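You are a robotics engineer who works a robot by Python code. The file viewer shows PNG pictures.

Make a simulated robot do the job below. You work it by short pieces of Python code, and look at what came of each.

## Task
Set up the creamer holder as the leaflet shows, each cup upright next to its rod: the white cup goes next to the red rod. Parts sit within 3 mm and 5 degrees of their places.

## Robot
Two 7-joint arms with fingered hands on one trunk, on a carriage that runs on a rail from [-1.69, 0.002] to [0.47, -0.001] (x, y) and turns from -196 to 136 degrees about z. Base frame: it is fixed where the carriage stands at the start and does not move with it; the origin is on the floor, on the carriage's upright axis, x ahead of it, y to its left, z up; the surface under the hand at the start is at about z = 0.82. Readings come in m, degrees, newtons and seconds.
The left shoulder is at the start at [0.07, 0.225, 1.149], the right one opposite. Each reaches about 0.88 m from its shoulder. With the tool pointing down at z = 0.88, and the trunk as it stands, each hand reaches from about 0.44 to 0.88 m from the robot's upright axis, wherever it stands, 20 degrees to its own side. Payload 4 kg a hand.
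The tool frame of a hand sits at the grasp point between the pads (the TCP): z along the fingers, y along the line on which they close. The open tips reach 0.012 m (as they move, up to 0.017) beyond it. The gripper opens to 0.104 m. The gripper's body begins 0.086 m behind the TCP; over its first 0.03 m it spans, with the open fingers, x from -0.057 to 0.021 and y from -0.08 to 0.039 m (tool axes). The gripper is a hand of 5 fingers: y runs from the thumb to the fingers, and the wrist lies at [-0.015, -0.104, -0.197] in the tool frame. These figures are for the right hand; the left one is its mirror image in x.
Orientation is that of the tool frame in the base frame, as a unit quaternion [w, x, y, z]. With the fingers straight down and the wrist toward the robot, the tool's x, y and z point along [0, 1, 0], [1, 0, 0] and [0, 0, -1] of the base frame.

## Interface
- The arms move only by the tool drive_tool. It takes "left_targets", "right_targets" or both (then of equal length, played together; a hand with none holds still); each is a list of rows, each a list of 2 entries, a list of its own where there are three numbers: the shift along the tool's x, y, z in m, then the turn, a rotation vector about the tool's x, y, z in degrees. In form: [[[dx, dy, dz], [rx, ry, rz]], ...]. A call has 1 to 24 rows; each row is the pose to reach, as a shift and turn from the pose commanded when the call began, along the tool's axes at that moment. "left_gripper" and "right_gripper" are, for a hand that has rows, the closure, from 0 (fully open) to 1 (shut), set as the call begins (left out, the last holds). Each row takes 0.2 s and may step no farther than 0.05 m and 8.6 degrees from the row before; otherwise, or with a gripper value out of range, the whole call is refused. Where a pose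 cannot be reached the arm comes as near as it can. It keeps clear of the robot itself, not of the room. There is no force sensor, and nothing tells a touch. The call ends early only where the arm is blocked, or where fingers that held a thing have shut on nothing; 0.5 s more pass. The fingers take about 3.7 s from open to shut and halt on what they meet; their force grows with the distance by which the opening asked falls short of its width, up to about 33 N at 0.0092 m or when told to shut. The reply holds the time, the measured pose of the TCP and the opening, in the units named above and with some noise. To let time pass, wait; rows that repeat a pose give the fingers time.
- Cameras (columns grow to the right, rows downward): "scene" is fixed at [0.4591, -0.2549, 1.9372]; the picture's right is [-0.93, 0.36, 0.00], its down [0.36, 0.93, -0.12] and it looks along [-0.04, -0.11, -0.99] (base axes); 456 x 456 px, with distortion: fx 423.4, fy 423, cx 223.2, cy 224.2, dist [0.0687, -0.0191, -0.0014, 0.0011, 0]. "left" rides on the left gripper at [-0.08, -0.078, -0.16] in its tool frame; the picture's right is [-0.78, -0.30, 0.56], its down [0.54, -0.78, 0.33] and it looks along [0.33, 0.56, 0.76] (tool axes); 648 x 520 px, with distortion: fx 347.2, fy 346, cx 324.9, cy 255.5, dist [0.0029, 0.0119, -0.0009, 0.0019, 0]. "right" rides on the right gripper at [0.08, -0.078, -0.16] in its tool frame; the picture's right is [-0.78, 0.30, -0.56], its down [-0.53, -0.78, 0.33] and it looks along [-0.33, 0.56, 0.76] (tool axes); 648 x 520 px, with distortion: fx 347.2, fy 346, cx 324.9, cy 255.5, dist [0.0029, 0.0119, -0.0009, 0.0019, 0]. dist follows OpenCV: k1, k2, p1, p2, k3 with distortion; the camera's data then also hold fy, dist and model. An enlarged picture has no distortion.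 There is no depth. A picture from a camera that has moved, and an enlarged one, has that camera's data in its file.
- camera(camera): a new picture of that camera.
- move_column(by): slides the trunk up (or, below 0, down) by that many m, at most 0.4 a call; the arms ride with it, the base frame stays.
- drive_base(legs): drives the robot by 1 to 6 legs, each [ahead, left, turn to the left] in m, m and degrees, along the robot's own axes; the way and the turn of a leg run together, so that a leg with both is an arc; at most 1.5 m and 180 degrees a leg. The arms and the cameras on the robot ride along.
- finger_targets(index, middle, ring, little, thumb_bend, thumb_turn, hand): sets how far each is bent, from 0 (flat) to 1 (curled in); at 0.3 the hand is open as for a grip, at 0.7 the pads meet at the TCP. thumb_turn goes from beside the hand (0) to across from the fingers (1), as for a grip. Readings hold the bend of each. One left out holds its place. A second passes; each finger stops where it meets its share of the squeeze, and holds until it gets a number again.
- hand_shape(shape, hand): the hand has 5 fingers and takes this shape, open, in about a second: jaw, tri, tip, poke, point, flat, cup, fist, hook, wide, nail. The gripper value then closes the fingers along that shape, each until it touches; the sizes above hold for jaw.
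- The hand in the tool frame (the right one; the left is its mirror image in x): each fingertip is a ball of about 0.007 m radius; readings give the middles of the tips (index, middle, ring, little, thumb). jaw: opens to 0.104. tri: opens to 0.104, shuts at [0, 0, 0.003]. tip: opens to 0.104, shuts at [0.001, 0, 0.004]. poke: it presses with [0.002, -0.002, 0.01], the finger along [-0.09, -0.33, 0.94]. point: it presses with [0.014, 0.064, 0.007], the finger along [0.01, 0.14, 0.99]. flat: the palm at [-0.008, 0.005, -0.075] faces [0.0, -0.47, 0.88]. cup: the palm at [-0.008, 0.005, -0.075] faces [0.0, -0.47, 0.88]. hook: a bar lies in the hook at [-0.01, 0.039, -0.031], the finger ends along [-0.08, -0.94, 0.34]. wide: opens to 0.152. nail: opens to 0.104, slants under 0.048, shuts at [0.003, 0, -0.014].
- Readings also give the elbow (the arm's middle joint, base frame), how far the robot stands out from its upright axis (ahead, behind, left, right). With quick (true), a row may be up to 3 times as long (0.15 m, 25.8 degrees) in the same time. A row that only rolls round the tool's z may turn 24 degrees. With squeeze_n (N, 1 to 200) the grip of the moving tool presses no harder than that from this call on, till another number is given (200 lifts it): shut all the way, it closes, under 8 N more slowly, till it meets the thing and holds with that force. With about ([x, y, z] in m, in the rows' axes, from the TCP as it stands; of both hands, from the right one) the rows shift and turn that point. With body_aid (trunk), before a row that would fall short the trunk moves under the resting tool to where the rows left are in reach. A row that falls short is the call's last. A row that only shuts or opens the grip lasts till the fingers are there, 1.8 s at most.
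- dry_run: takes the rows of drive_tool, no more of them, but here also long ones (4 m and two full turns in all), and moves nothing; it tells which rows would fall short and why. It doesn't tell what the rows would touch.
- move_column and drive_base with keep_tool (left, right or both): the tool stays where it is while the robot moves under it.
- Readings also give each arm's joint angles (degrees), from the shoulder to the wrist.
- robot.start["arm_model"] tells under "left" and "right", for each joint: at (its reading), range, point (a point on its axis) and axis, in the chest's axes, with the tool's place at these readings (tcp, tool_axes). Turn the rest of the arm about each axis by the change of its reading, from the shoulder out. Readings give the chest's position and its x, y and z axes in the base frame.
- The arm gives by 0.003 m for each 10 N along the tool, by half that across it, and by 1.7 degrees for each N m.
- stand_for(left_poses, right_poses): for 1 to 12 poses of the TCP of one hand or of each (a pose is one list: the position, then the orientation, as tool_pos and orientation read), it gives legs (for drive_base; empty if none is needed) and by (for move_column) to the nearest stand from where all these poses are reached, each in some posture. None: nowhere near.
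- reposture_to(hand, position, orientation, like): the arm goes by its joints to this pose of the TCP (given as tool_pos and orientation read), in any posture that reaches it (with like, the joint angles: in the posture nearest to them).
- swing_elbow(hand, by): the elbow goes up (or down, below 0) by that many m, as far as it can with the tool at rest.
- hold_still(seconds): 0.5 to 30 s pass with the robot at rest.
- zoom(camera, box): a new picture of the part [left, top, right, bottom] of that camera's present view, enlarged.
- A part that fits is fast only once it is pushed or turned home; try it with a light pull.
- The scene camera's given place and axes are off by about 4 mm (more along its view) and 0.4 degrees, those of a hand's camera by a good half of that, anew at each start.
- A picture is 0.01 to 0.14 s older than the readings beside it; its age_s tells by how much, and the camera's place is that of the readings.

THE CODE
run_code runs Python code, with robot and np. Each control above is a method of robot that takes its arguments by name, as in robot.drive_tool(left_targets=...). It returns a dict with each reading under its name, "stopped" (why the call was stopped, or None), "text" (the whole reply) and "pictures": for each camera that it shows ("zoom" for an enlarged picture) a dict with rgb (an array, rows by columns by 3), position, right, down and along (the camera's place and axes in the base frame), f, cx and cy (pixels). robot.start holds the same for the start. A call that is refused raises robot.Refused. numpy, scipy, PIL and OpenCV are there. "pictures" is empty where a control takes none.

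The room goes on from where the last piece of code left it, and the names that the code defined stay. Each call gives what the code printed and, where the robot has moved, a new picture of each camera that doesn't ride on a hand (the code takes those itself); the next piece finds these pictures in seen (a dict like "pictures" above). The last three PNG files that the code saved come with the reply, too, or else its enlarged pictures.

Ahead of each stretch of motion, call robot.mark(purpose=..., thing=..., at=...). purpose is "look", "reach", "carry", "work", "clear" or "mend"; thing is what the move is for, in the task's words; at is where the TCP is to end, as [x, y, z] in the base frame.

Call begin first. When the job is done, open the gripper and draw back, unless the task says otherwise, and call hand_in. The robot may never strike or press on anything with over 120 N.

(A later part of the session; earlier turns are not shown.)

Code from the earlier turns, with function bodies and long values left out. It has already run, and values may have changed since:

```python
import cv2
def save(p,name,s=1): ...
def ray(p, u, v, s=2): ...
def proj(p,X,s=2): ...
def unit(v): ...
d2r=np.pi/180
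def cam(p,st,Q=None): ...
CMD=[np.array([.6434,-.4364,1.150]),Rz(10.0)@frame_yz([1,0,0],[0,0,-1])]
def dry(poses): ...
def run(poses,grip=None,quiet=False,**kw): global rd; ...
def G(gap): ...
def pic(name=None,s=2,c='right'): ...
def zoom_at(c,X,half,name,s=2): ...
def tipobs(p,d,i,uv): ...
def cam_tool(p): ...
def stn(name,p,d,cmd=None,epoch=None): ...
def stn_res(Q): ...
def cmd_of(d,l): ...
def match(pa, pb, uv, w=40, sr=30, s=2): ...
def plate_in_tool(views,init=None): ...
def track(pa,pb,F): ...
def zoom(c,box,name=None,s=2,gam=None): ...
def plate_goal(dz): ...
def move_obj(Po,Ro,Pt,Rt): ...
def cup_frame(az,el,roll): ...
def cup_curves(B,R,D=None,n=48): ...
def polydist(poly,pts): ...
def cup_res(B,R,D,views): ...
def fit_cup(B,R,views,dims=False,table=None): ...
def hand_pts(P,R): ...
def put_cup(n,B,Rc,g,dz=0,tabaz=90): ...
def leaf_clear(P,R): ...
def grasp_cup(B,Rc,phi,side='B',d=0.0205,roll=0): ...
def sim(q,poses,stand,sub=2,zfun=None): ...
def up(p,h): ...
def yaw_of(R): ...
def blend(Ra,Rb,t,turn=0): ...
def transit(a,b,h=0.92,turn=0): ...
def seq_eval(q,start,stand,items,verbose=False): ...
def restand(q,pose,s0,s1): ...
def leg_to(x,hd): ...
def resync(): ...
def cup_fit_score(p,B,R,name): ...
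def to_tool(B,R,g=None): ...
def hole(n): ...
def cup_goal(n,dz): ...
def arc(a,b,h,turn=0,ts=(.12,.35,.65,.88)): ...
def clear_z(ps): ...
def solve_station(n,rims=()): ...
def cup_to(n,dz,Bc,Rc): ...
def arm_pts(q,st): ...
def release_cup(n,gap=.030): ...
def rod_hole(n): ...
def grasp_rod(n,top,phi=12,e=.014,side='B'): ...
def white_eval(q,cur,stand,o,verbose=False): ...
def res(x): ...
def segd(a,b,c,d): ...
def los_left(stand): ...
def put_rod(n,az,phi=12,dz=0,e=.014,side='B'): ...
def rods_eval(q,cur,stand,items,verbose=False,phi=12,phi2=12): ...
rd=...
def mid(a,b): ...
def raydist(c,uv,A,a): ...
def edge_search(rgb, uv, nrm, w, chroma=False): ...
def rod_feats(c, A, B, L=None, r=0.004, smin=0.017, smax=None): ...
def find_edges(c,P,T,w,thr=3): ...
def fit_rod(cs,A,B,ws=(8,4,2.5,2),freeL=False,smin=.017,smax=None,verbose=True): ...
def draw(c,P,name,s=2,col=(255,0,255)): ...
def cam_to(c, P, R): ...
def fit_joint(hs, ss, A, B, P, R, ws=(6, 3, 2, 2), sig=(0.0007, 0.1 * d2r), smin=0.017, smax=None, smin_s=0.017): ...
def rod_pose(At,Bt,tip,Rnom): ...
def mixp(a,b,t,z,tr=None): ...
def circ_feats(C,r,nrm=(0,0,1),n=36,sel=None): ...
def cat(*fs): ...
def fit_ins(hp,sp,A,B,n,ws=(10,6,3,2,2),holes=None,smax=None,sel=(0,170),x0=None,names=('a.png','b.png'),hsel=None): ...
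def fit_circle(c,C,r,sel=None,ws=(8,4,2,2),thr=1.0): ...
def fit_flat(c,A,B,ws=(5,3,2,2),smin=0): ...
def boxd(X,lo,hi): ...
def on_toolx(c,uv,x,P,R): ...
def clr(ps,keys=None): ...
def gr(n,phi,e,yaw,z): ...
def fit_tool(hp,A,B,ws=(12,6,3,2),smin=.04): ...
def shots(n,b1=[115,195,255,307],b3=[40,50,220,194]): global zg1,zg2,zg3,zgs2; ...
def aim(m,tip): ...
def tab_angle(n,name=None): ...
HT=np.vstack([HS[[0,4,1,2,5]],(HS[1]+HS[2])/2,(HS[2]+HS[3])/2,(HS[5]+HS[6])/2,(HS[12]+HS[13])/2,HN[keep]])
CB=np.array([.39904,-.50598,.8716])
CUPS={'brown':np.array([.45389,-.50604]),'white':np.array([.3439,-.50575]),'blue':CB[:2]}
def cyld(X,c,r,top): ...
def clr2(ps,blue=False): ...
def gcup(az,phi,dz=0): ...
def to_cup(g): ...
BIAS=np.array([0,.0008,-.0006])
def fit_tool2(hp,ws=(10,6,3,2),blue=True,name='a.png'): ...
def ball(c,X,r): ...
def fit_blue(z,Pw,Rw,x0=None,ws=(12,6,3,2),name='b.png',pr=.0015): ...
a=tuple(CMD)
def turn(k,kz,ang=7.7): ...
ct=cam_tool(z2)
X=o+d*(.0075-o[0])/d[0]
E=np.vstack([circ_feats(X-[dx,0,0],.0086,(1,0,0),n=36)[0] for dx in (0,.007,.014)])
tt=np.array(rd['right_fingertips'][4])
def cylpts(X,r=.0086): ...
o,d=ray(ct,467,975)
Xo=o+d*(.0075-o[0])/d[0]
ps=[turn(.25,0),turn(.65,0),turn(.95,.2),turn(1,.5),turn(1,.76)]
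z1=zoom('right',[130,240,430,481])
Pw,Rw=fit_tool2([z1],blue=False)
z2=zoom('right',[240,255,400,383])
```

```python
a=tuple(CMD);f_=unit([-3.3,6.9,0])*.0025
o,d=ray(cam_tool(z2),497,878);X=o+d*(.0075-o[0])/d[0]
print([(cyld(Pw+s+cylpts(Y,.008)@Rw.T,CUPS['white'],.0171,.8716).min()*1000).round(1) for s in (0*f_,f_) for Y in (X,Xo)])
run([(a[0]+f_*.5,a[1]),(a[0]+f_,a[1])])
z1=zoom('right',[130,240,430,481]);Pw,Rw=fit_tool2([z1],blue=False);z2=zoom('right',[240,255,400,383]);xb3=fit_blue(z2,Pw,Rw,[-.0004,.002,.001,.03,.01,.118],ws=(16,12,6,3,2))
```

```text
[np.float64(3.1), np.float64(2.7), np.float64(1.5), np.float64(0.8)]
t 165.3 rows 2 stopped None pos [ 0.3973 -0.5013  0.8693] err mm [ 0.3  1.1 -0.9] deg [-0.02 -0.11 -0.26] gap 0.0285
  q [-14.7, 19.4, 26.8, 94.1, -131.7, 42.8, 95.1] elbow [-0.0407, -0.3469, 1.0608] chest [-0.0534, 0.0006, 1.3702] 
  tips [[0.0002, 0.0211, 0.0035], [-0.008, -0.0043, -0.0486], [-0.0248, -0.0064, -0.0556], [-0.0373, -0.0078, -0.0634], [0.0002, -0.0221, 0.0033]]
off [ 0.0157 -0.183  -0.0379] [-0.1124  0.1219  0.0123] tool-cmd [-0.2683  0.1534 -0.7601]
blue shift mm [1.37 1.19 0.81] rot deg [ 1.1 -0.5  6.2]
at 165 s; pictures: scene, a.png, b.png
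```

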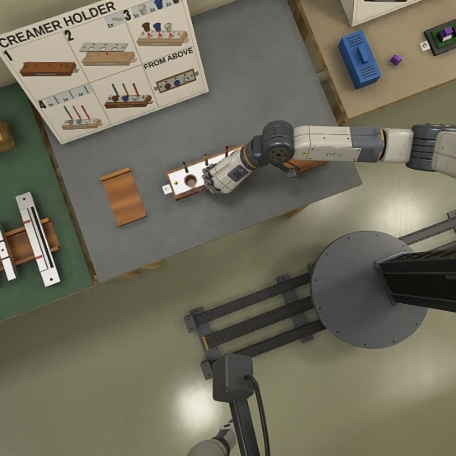

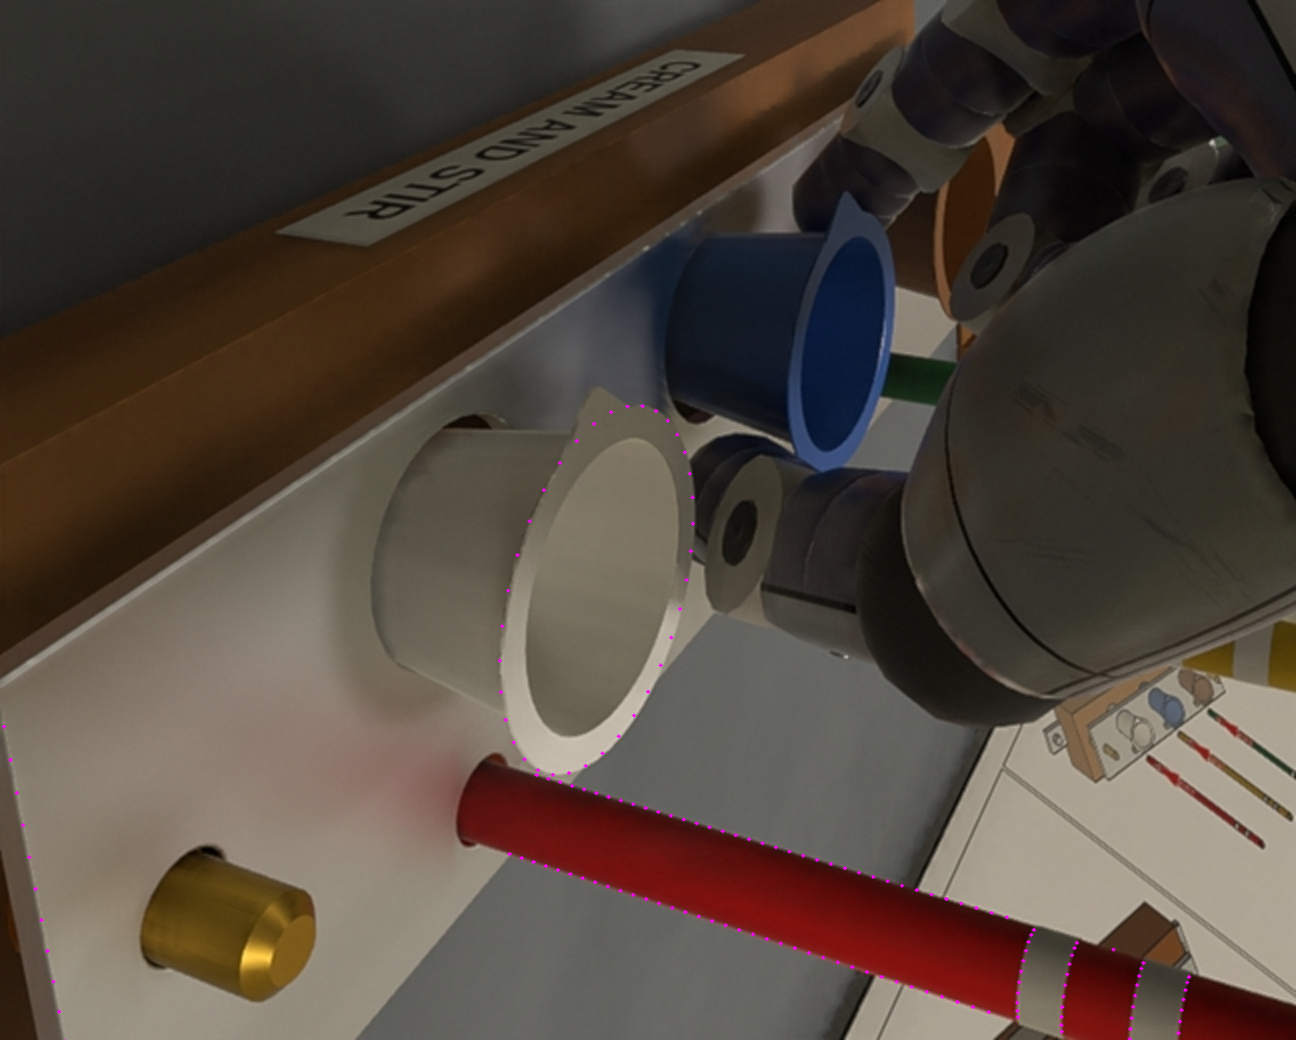

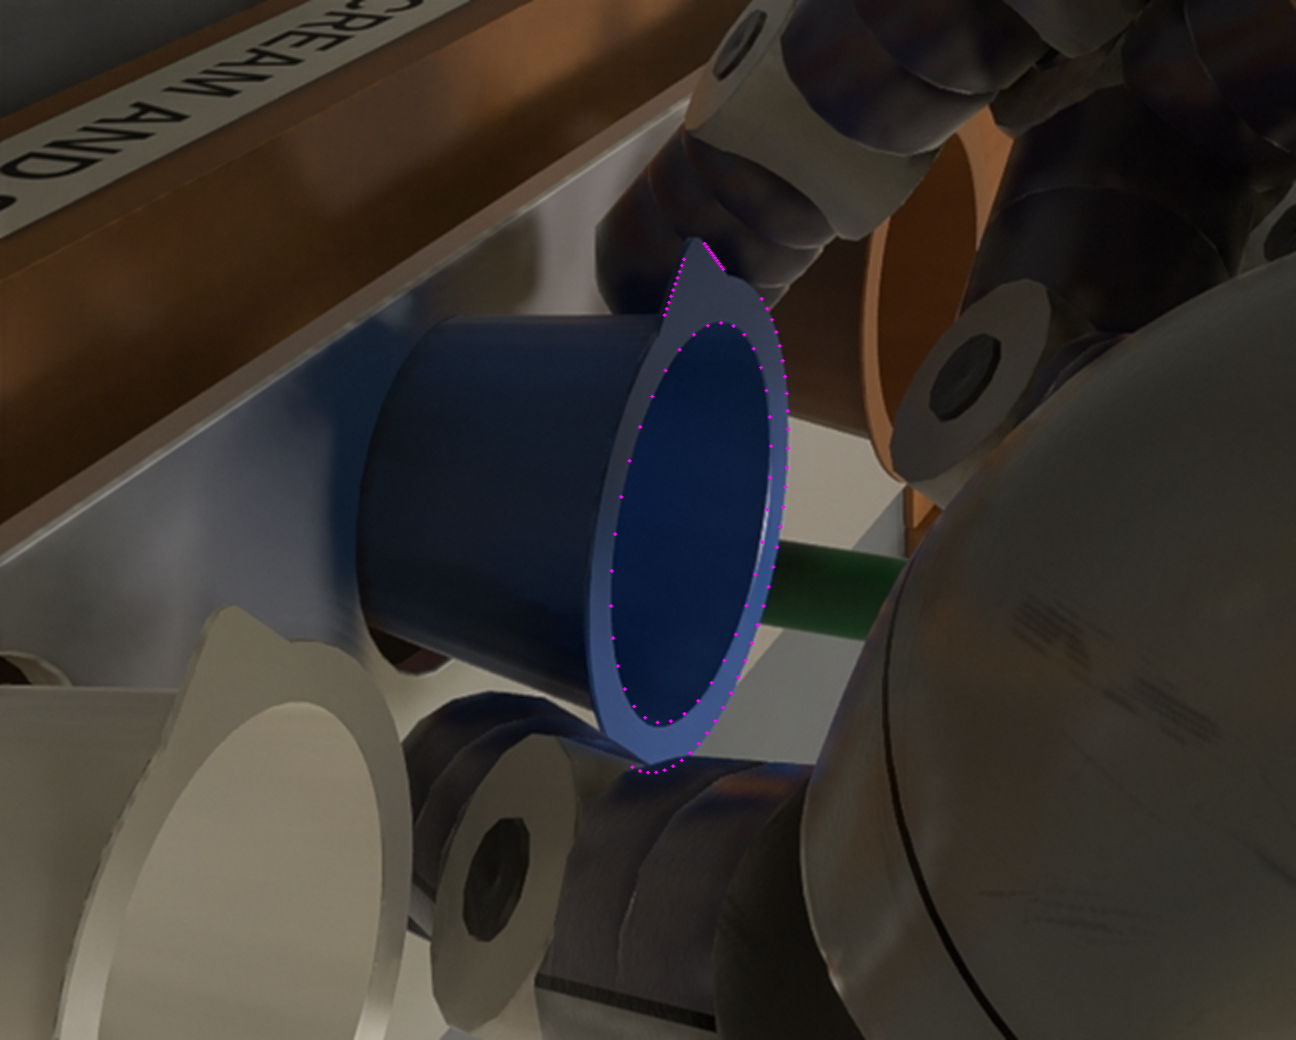

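```python
a=tuple(CMD);print([(cyld(Pw+cylpts(Y,.008)@Rw.T,CUPS['white'],.0171,.8716).min()*1000).round(1) for Y in (X,(X+Xo)/2,Xo)])
fd=unit(-a[1][:,2]*[1,1,0]);end=(a[0]+fd*.07+[0,0,.135],a[1])
robot.mark(purpose='clear',thing='blue cup',at=[float(v) for v in end[0]])
run([a],grip=G(.039))
z1=zoom('right',[130,240,430,481]);Pw,Rw=fit_tool2([z1],blue=False);z2=zoom('right',[240,255,400,383]);xb4=fit_blue(z2,Pw,Rw,[0,.0018,0,0,0,.11],ws=(16,12,6,3,2),pr=.0007)
tips=np.array(rd['right_fingertips']);T=tips[[0,4]]@Rw.T+Pw-CB-xb4[:3];print(T,np.linalg.norm(T[:,:2],axis=1)-.0171-[.0068,.008])
```

```text
[np.float64(1.6), np.float64(1.2), np.float64(0.9)]
t 166.3 rows 1 stopped None pos [ 0.3974 -0.5014  0.8693] err mm [ 0.4  1.  -0.9] deg [-0.02 -0.11 -0.26] gap 0.0375
  q [-14.7, 19.4, 26.8, 94.1, -131.7, 42.8, 95.1] elbow [-0.0407, -0.3469, 1.0608] chest [-0.0534, 0.0006, 1.3702] 
  tips [[-0.0002, 0.0271, 0.0048], [-0.0087, -0.004, -0.0472], [-0.0251, -0.0072, -0.055], [-0.0368, -0.0085, -0.0623], [0.0003, -0.0271, 0.0035]]
off [-0.0329 -0.0858 -0.0114] [-0.1104  0.1223  0.0052] tool-cmd [-0.2434  0.1809 -0.7161]
blue shift mm [-0.45  1.99  0.03] rot deg [0.  0.2 4.6]
[[ 0.0216  0.0157 -0.0059]
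 [-0.0221 -0.0163 -0.0051]] [0.0028 0.0024]
at 166 s; pictures: scene, a.png, b.png
```

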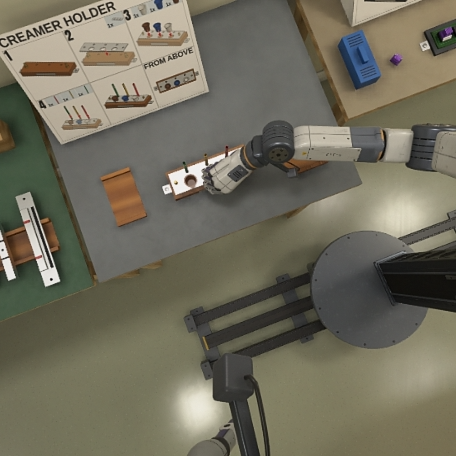

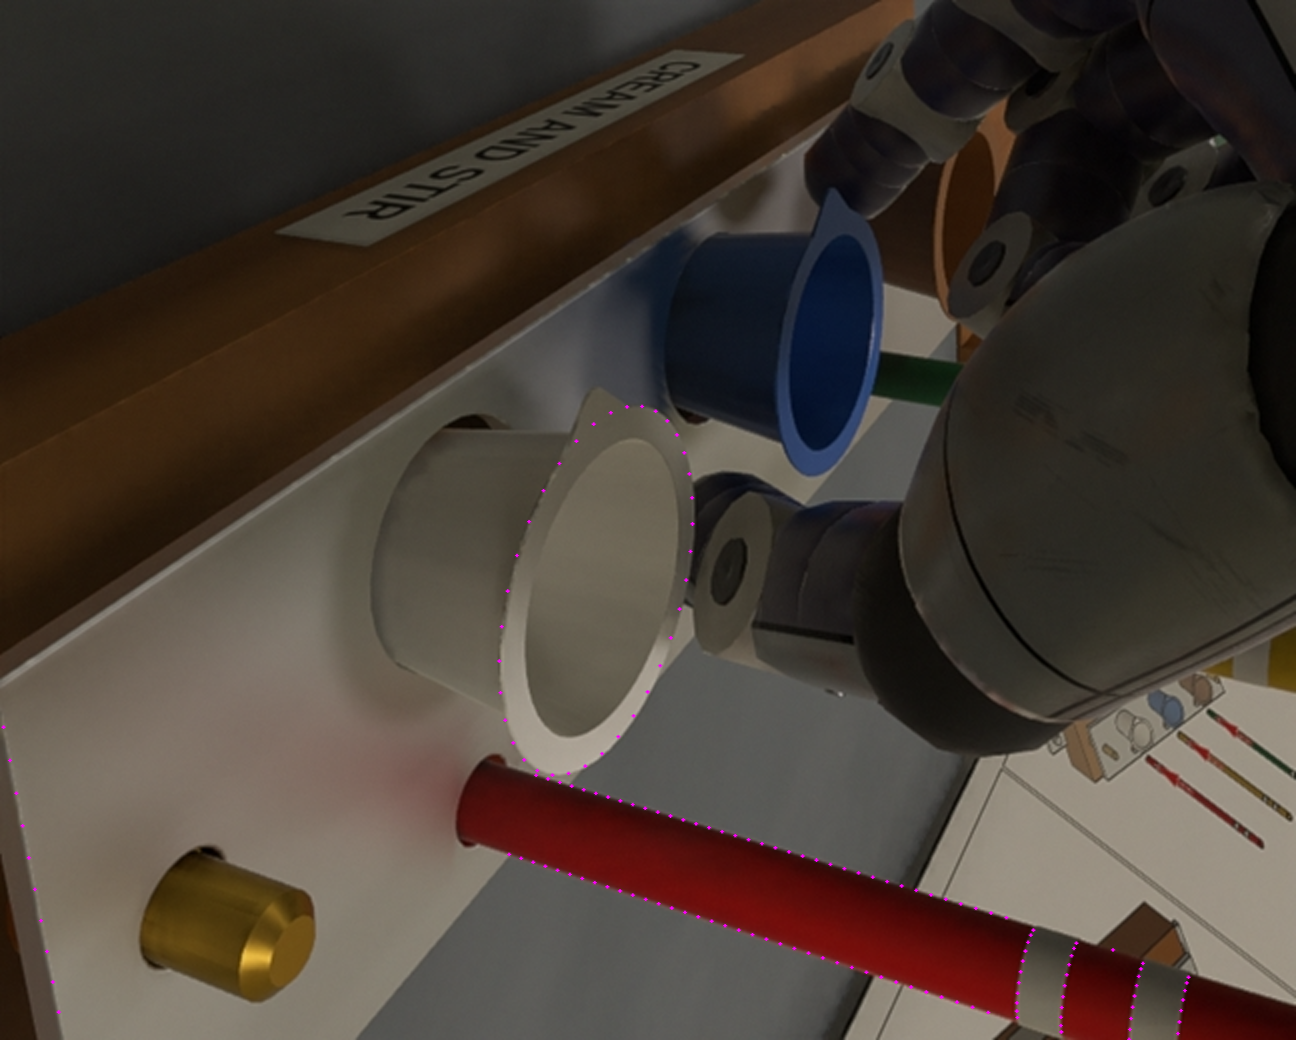

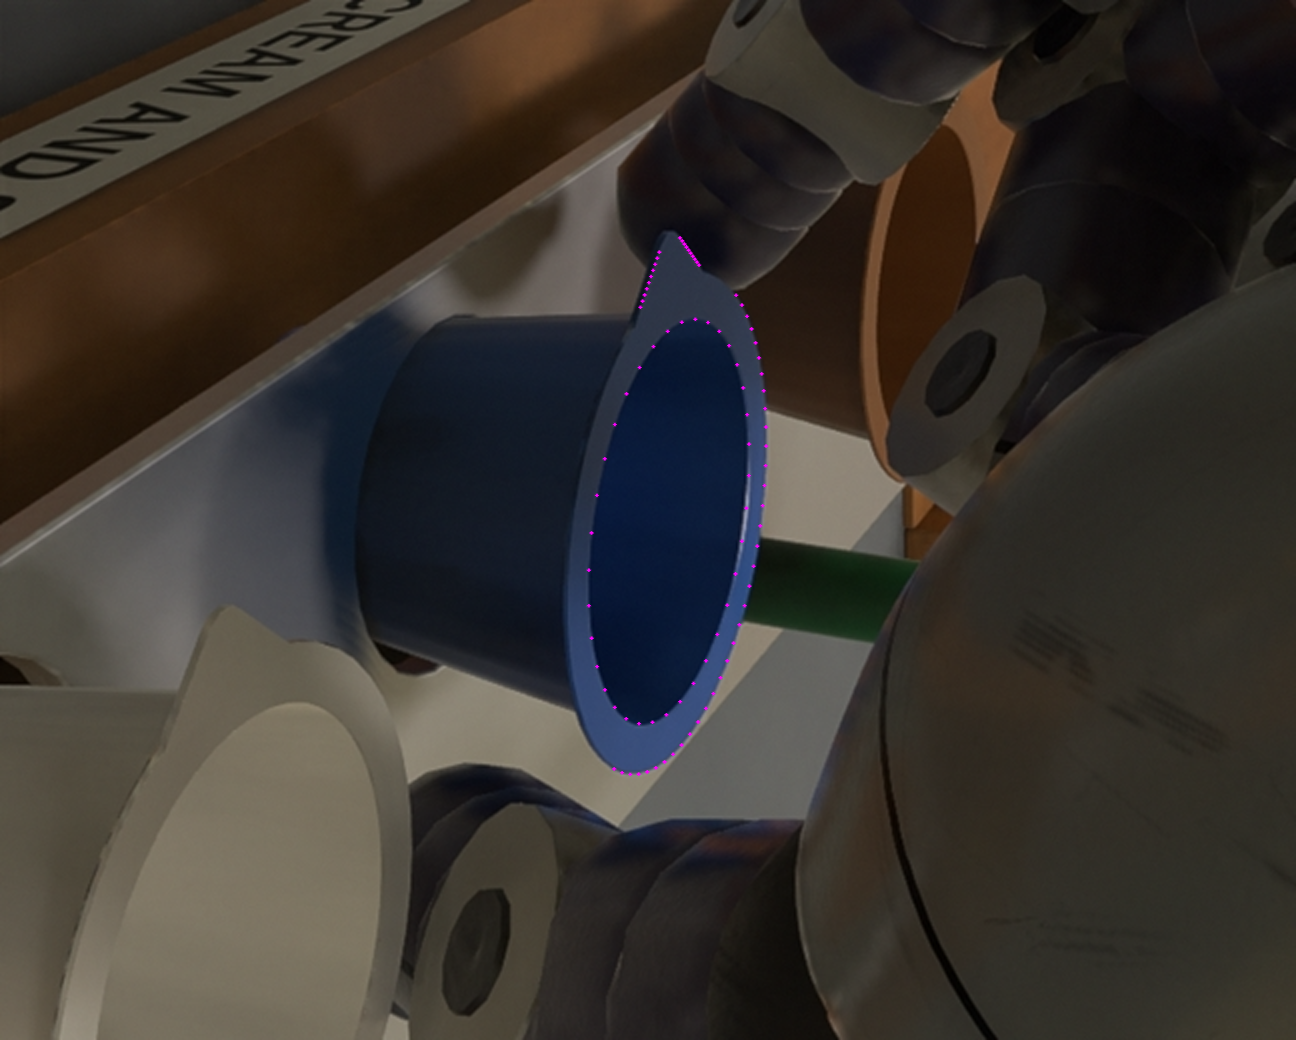

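```python
a=tuple(CMD)
ps1=[(a[0]+fd*u+[0,0,h],a[1]) for u,h in ((0,.004),(0,.012),(.004,.026),(.015,.048),(.028,.07))]
ps2=[(a[0]+fd*u+[0,0,h],a[1]) for u,h in ((.036,.084),(.046,.10),(.056,.115),(.065,.128),(.07,.135))]
print(clr2([(P+BIAS,R) for P,R in ps1+ps2]));d=dry(ps1+ps2)
if 'every row is in reach' in d['text']:
    if run(ps1): run(ps2,grip=0.0)
    zs=zoom('scene',[160,122,260,222],'b.png');pf=pic('a.png')
```

```text
(0.0048, 'white', 'tIP', 0)
every row is in reach
right fingertips at the last pose, as now bent (base frame): [[0.377, -0.433, 1.002], [0.337, -0.431, 1.048], [0.34, -0.44, 1.064], [0.342, -0.444, 1.076], [0.334, -0.465, 1.003]]
t 167.8 rows 5 stopped None pos [ 0.3801 -0.4798  0.9394] err mm [ 0.2  0.5 -0.8] deg [-0.02 -0.11 -0.26] gap 0.0375
  q [-18.7, 18.5, 30.0, 110.0, -137.2, 52.6, 105.3] elbow [-0.0683, -0.3417, 1.0656] chest [-0.0535, 0.0007, 1.3699] 
  tips [[-0.0002, 0.0271, 0.0048], [-0.0087, -0.004, -0.0472], [-0.0251, -0.0072, -0.055], [-0.0368, -0.0085, -0.0623], [0.0003, -0.0271, 0.0035]]
t 169.3 rows 5 stopped None pos [ 0.3539 -0.4478  1.0046] err mm [-0.3 -0.7 -0.6] deg [-0.02 -0.11 -0.26] gap 0.0991
  q [-22.1, 17.4, 32.5, 125.5, -140.5, 62.3, 113.8] elbow [-0.0877, -0.3385, 1.0644] chest [-0.0533, 0.0004, 1.3702] 
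  tips [[0.0002, 0.0578, 0.0029], [-0.0087, -0.004, -0.0472], [-0.0251, -0.0072, -0.055], [-0.0368, -0.0085, -0.0623], [0.0001, -0.0584, 0.0021]]
at 169 s; pictures: scene, b.png, a.png
```

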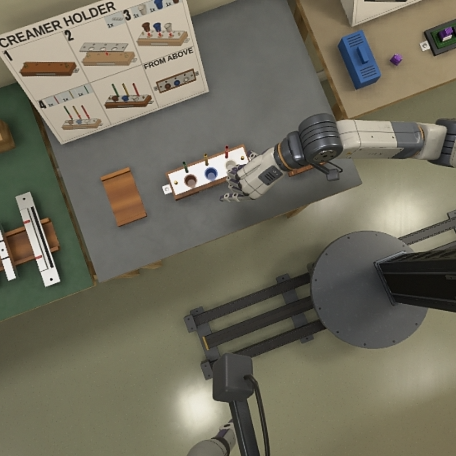

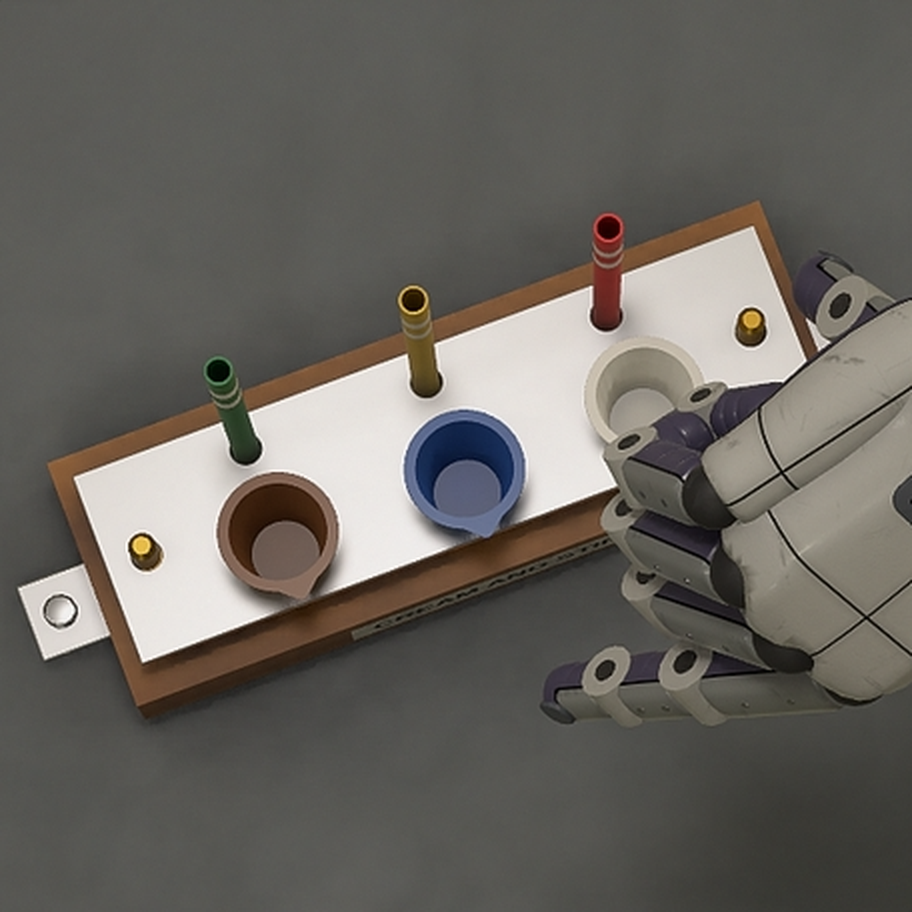

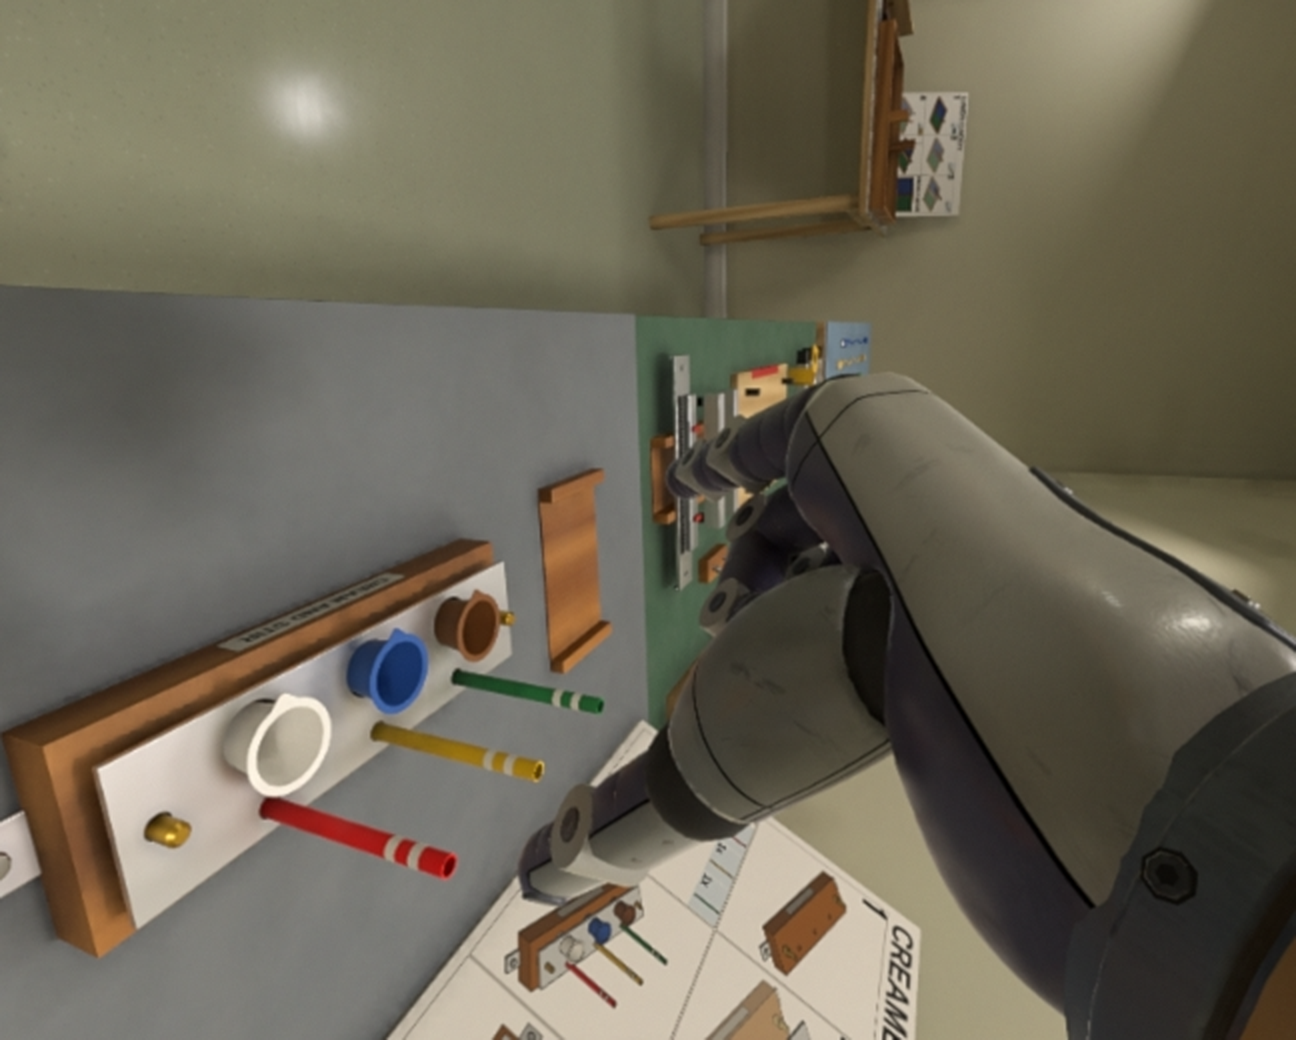

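```python
H=hole('blue');z=zoom_at('scene',np.r_[H[:2],.8716],14,None);c=cam(z,'scene')
x=fit_circle(c,np.r_[H[0]-.0003,H[1]+.0008,.8716],.0171,sel=(120,420),ws=(8,4,3));print('blue rim-hole mm',(x[:2]-H[:2])*1000,x[2])
g_=np.arange(-.025,.025,.00005);X,Y=np.meshgrid(-g_,g_);uv=proj(c,np.c_[x[0]+X.ravel(),x[1]+Y.ravel(),np.full(X.size,.8716)],1)
im=cv2.remap(np.ascontiguousarray(z['rgb']).astype(np.uint8),uv[:,0].reshape(X.shape).astype(np.float32),uv[:,1].reshape(X.shape).astype(np.float32),cv2.INTER_CUBIC)
for d in (-10,-5,0,5,10): cv2.line(im,(int(500-440*np.sin(d*d2r)),int(500+440*np.cos(d*d2r))),(int(500-495*np.sin(d*d2r)),int(500+495*np.cos(d*d2r))),(0,255,0),1,cv2.LINE_AA)
save(im,'c.png')
z1=zoom('right',[20,260,320,501]);Pw,Rw=fit_tool2([z1],blue=False)
z2=zoom('right',[100,285,260,413])
for n,C,yw in (('brown',CUPS['brown'],7),('blue',x[:2],5),('white',CUPS['white'],7)):
    print(n,end=' ');r_=fit_blue(z2,Pw,Rw,np.r_[C-CB[:2],0,0,0,yw*d2r],ws=(6,3,2),pr=.0003);print('   vs hole mm',((CB+r_[:3]-np.r_[hole(n)[:2],.8716])*1000).round(1),'yaw',(np.degrees(r_[5])-7).round(1))
```

```text
blue rim-hole mm [-0.1418  0.7817] 0.0170688633620951
off [0.5534 0.0503 0.1046] [-0.0641  0.0753  0.0532] tool-cmd [ 0.2928  0.0948 -0.3465]
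brown blue shift mm [54.73  0.27 -0.02] rot deg [-0.2  0.2  7.6]
   vs hole mm [-0.2 -0.7 -0. ] yaw 0.6
blue blue shift mm [-0.38  2.1   0.14] rot deg [-0.2  0.2  5.6]
   vs hole mm [-0.3  1.   0.1] yaw -1.4
white blue shift mm [-55.18   0.3    0.23] rot deg [0.1 0.  6.7]
   vs hole mm [-0.1 -0.9  0.2] yaw -0.3
at 169 s; pictures: c.png, a.png, b.png
```

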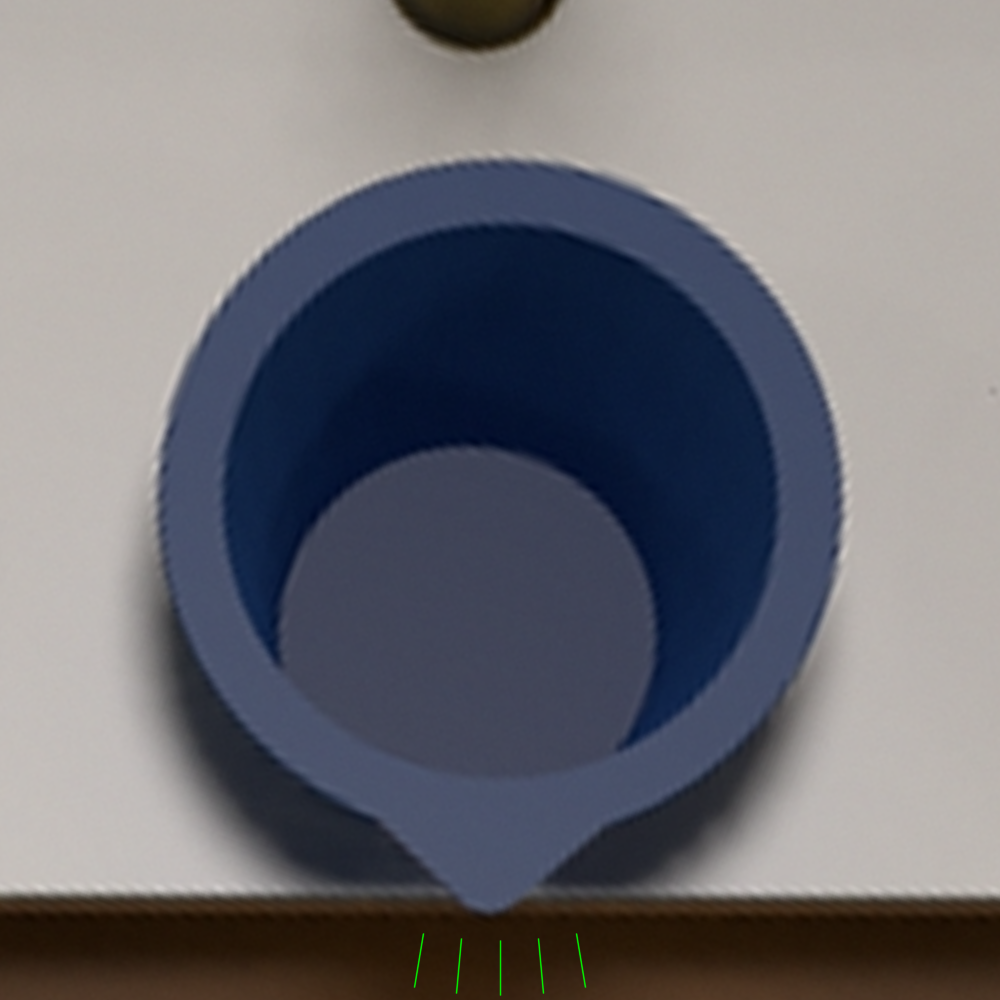

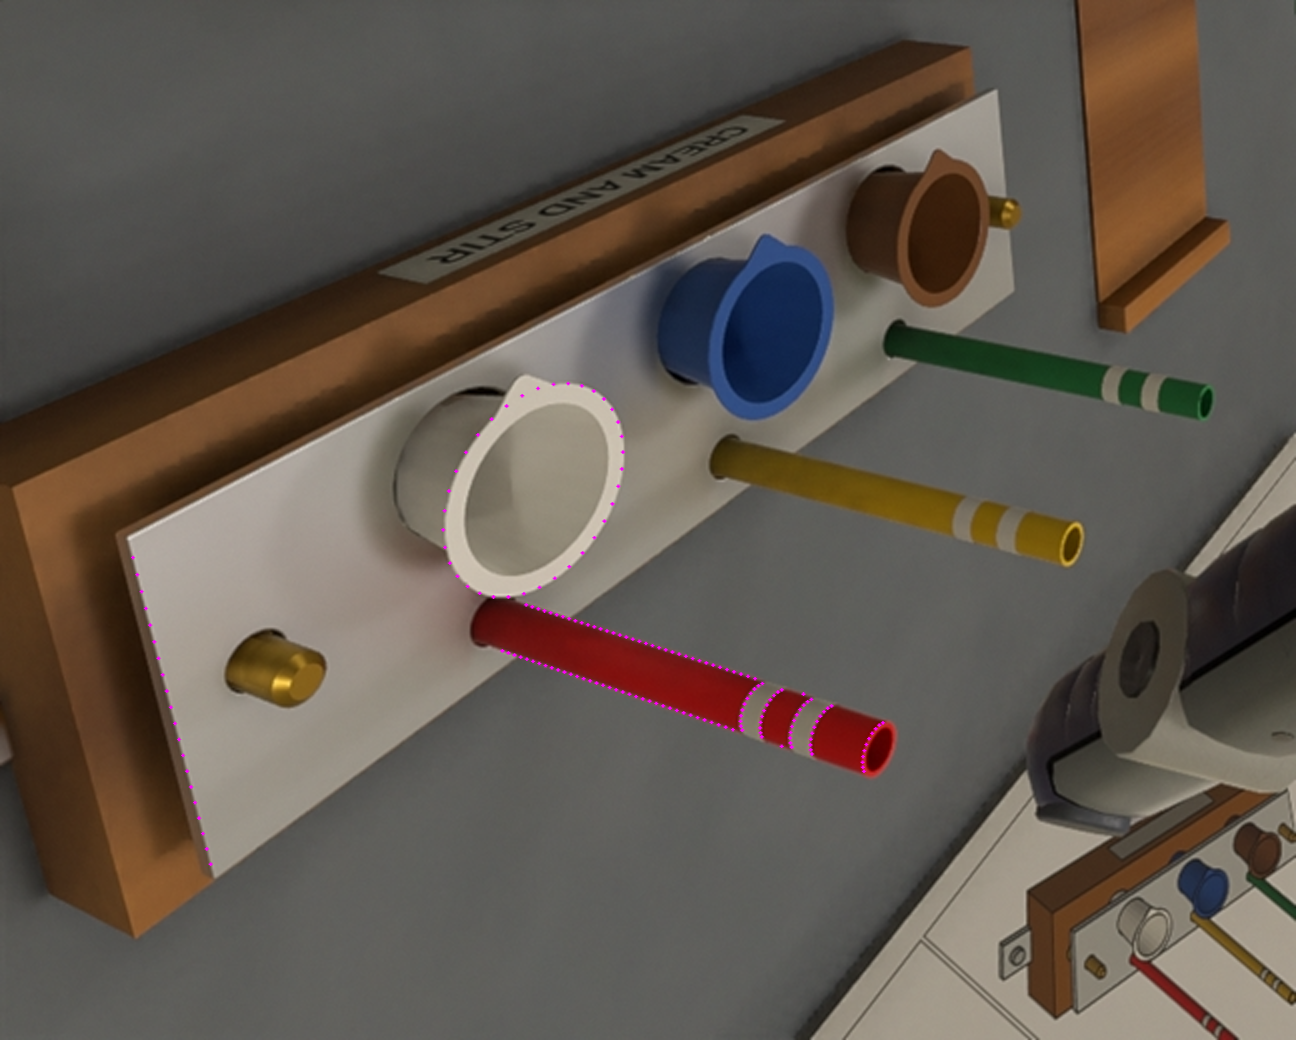

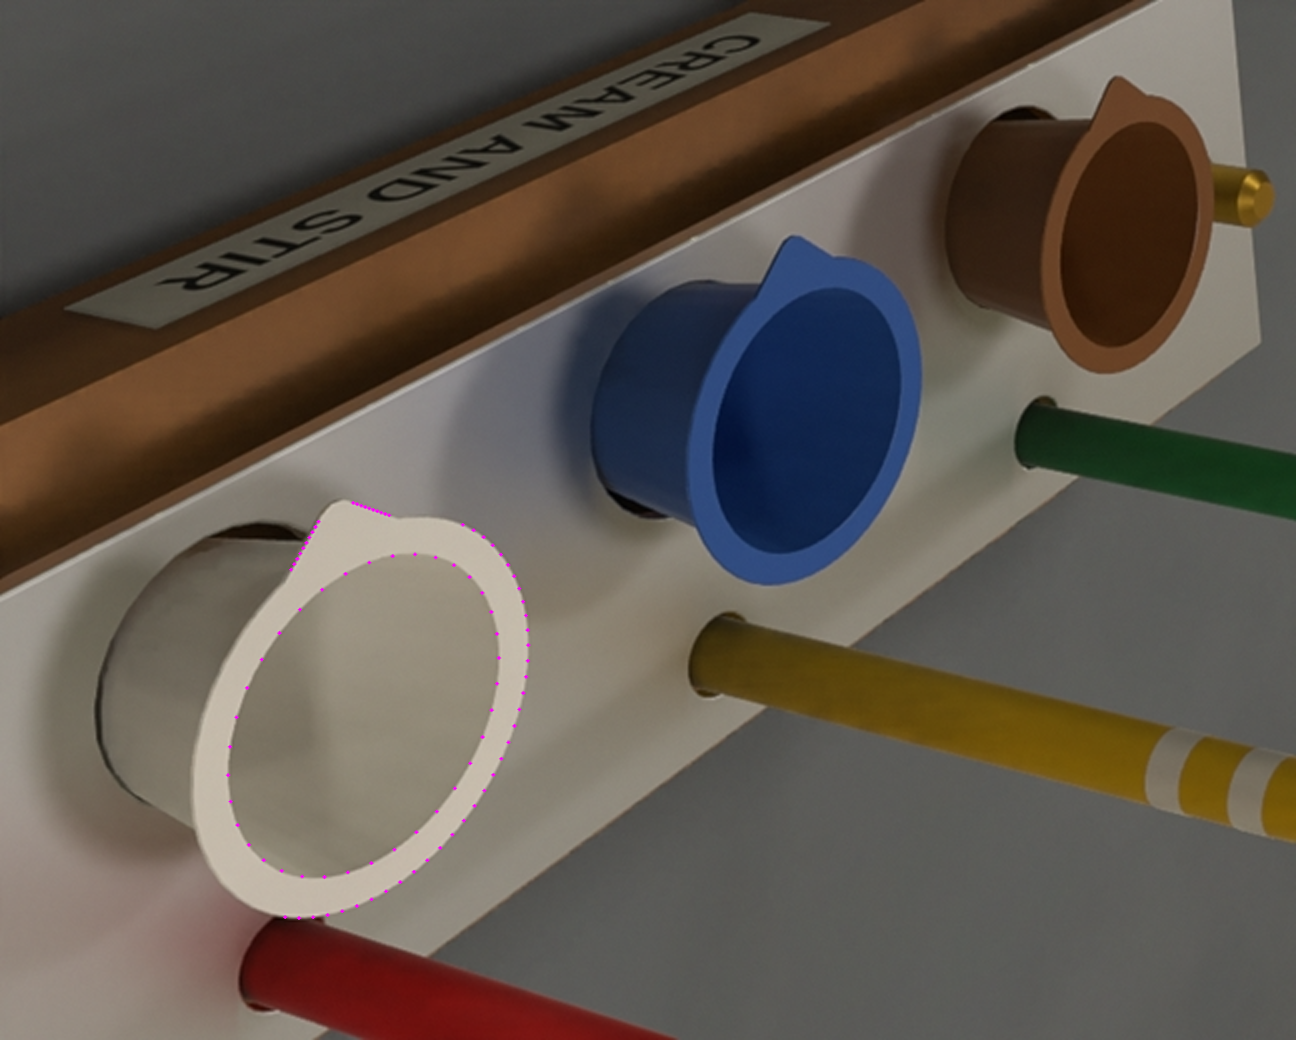

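Request:
hand_in()

```text
Handed in.
```

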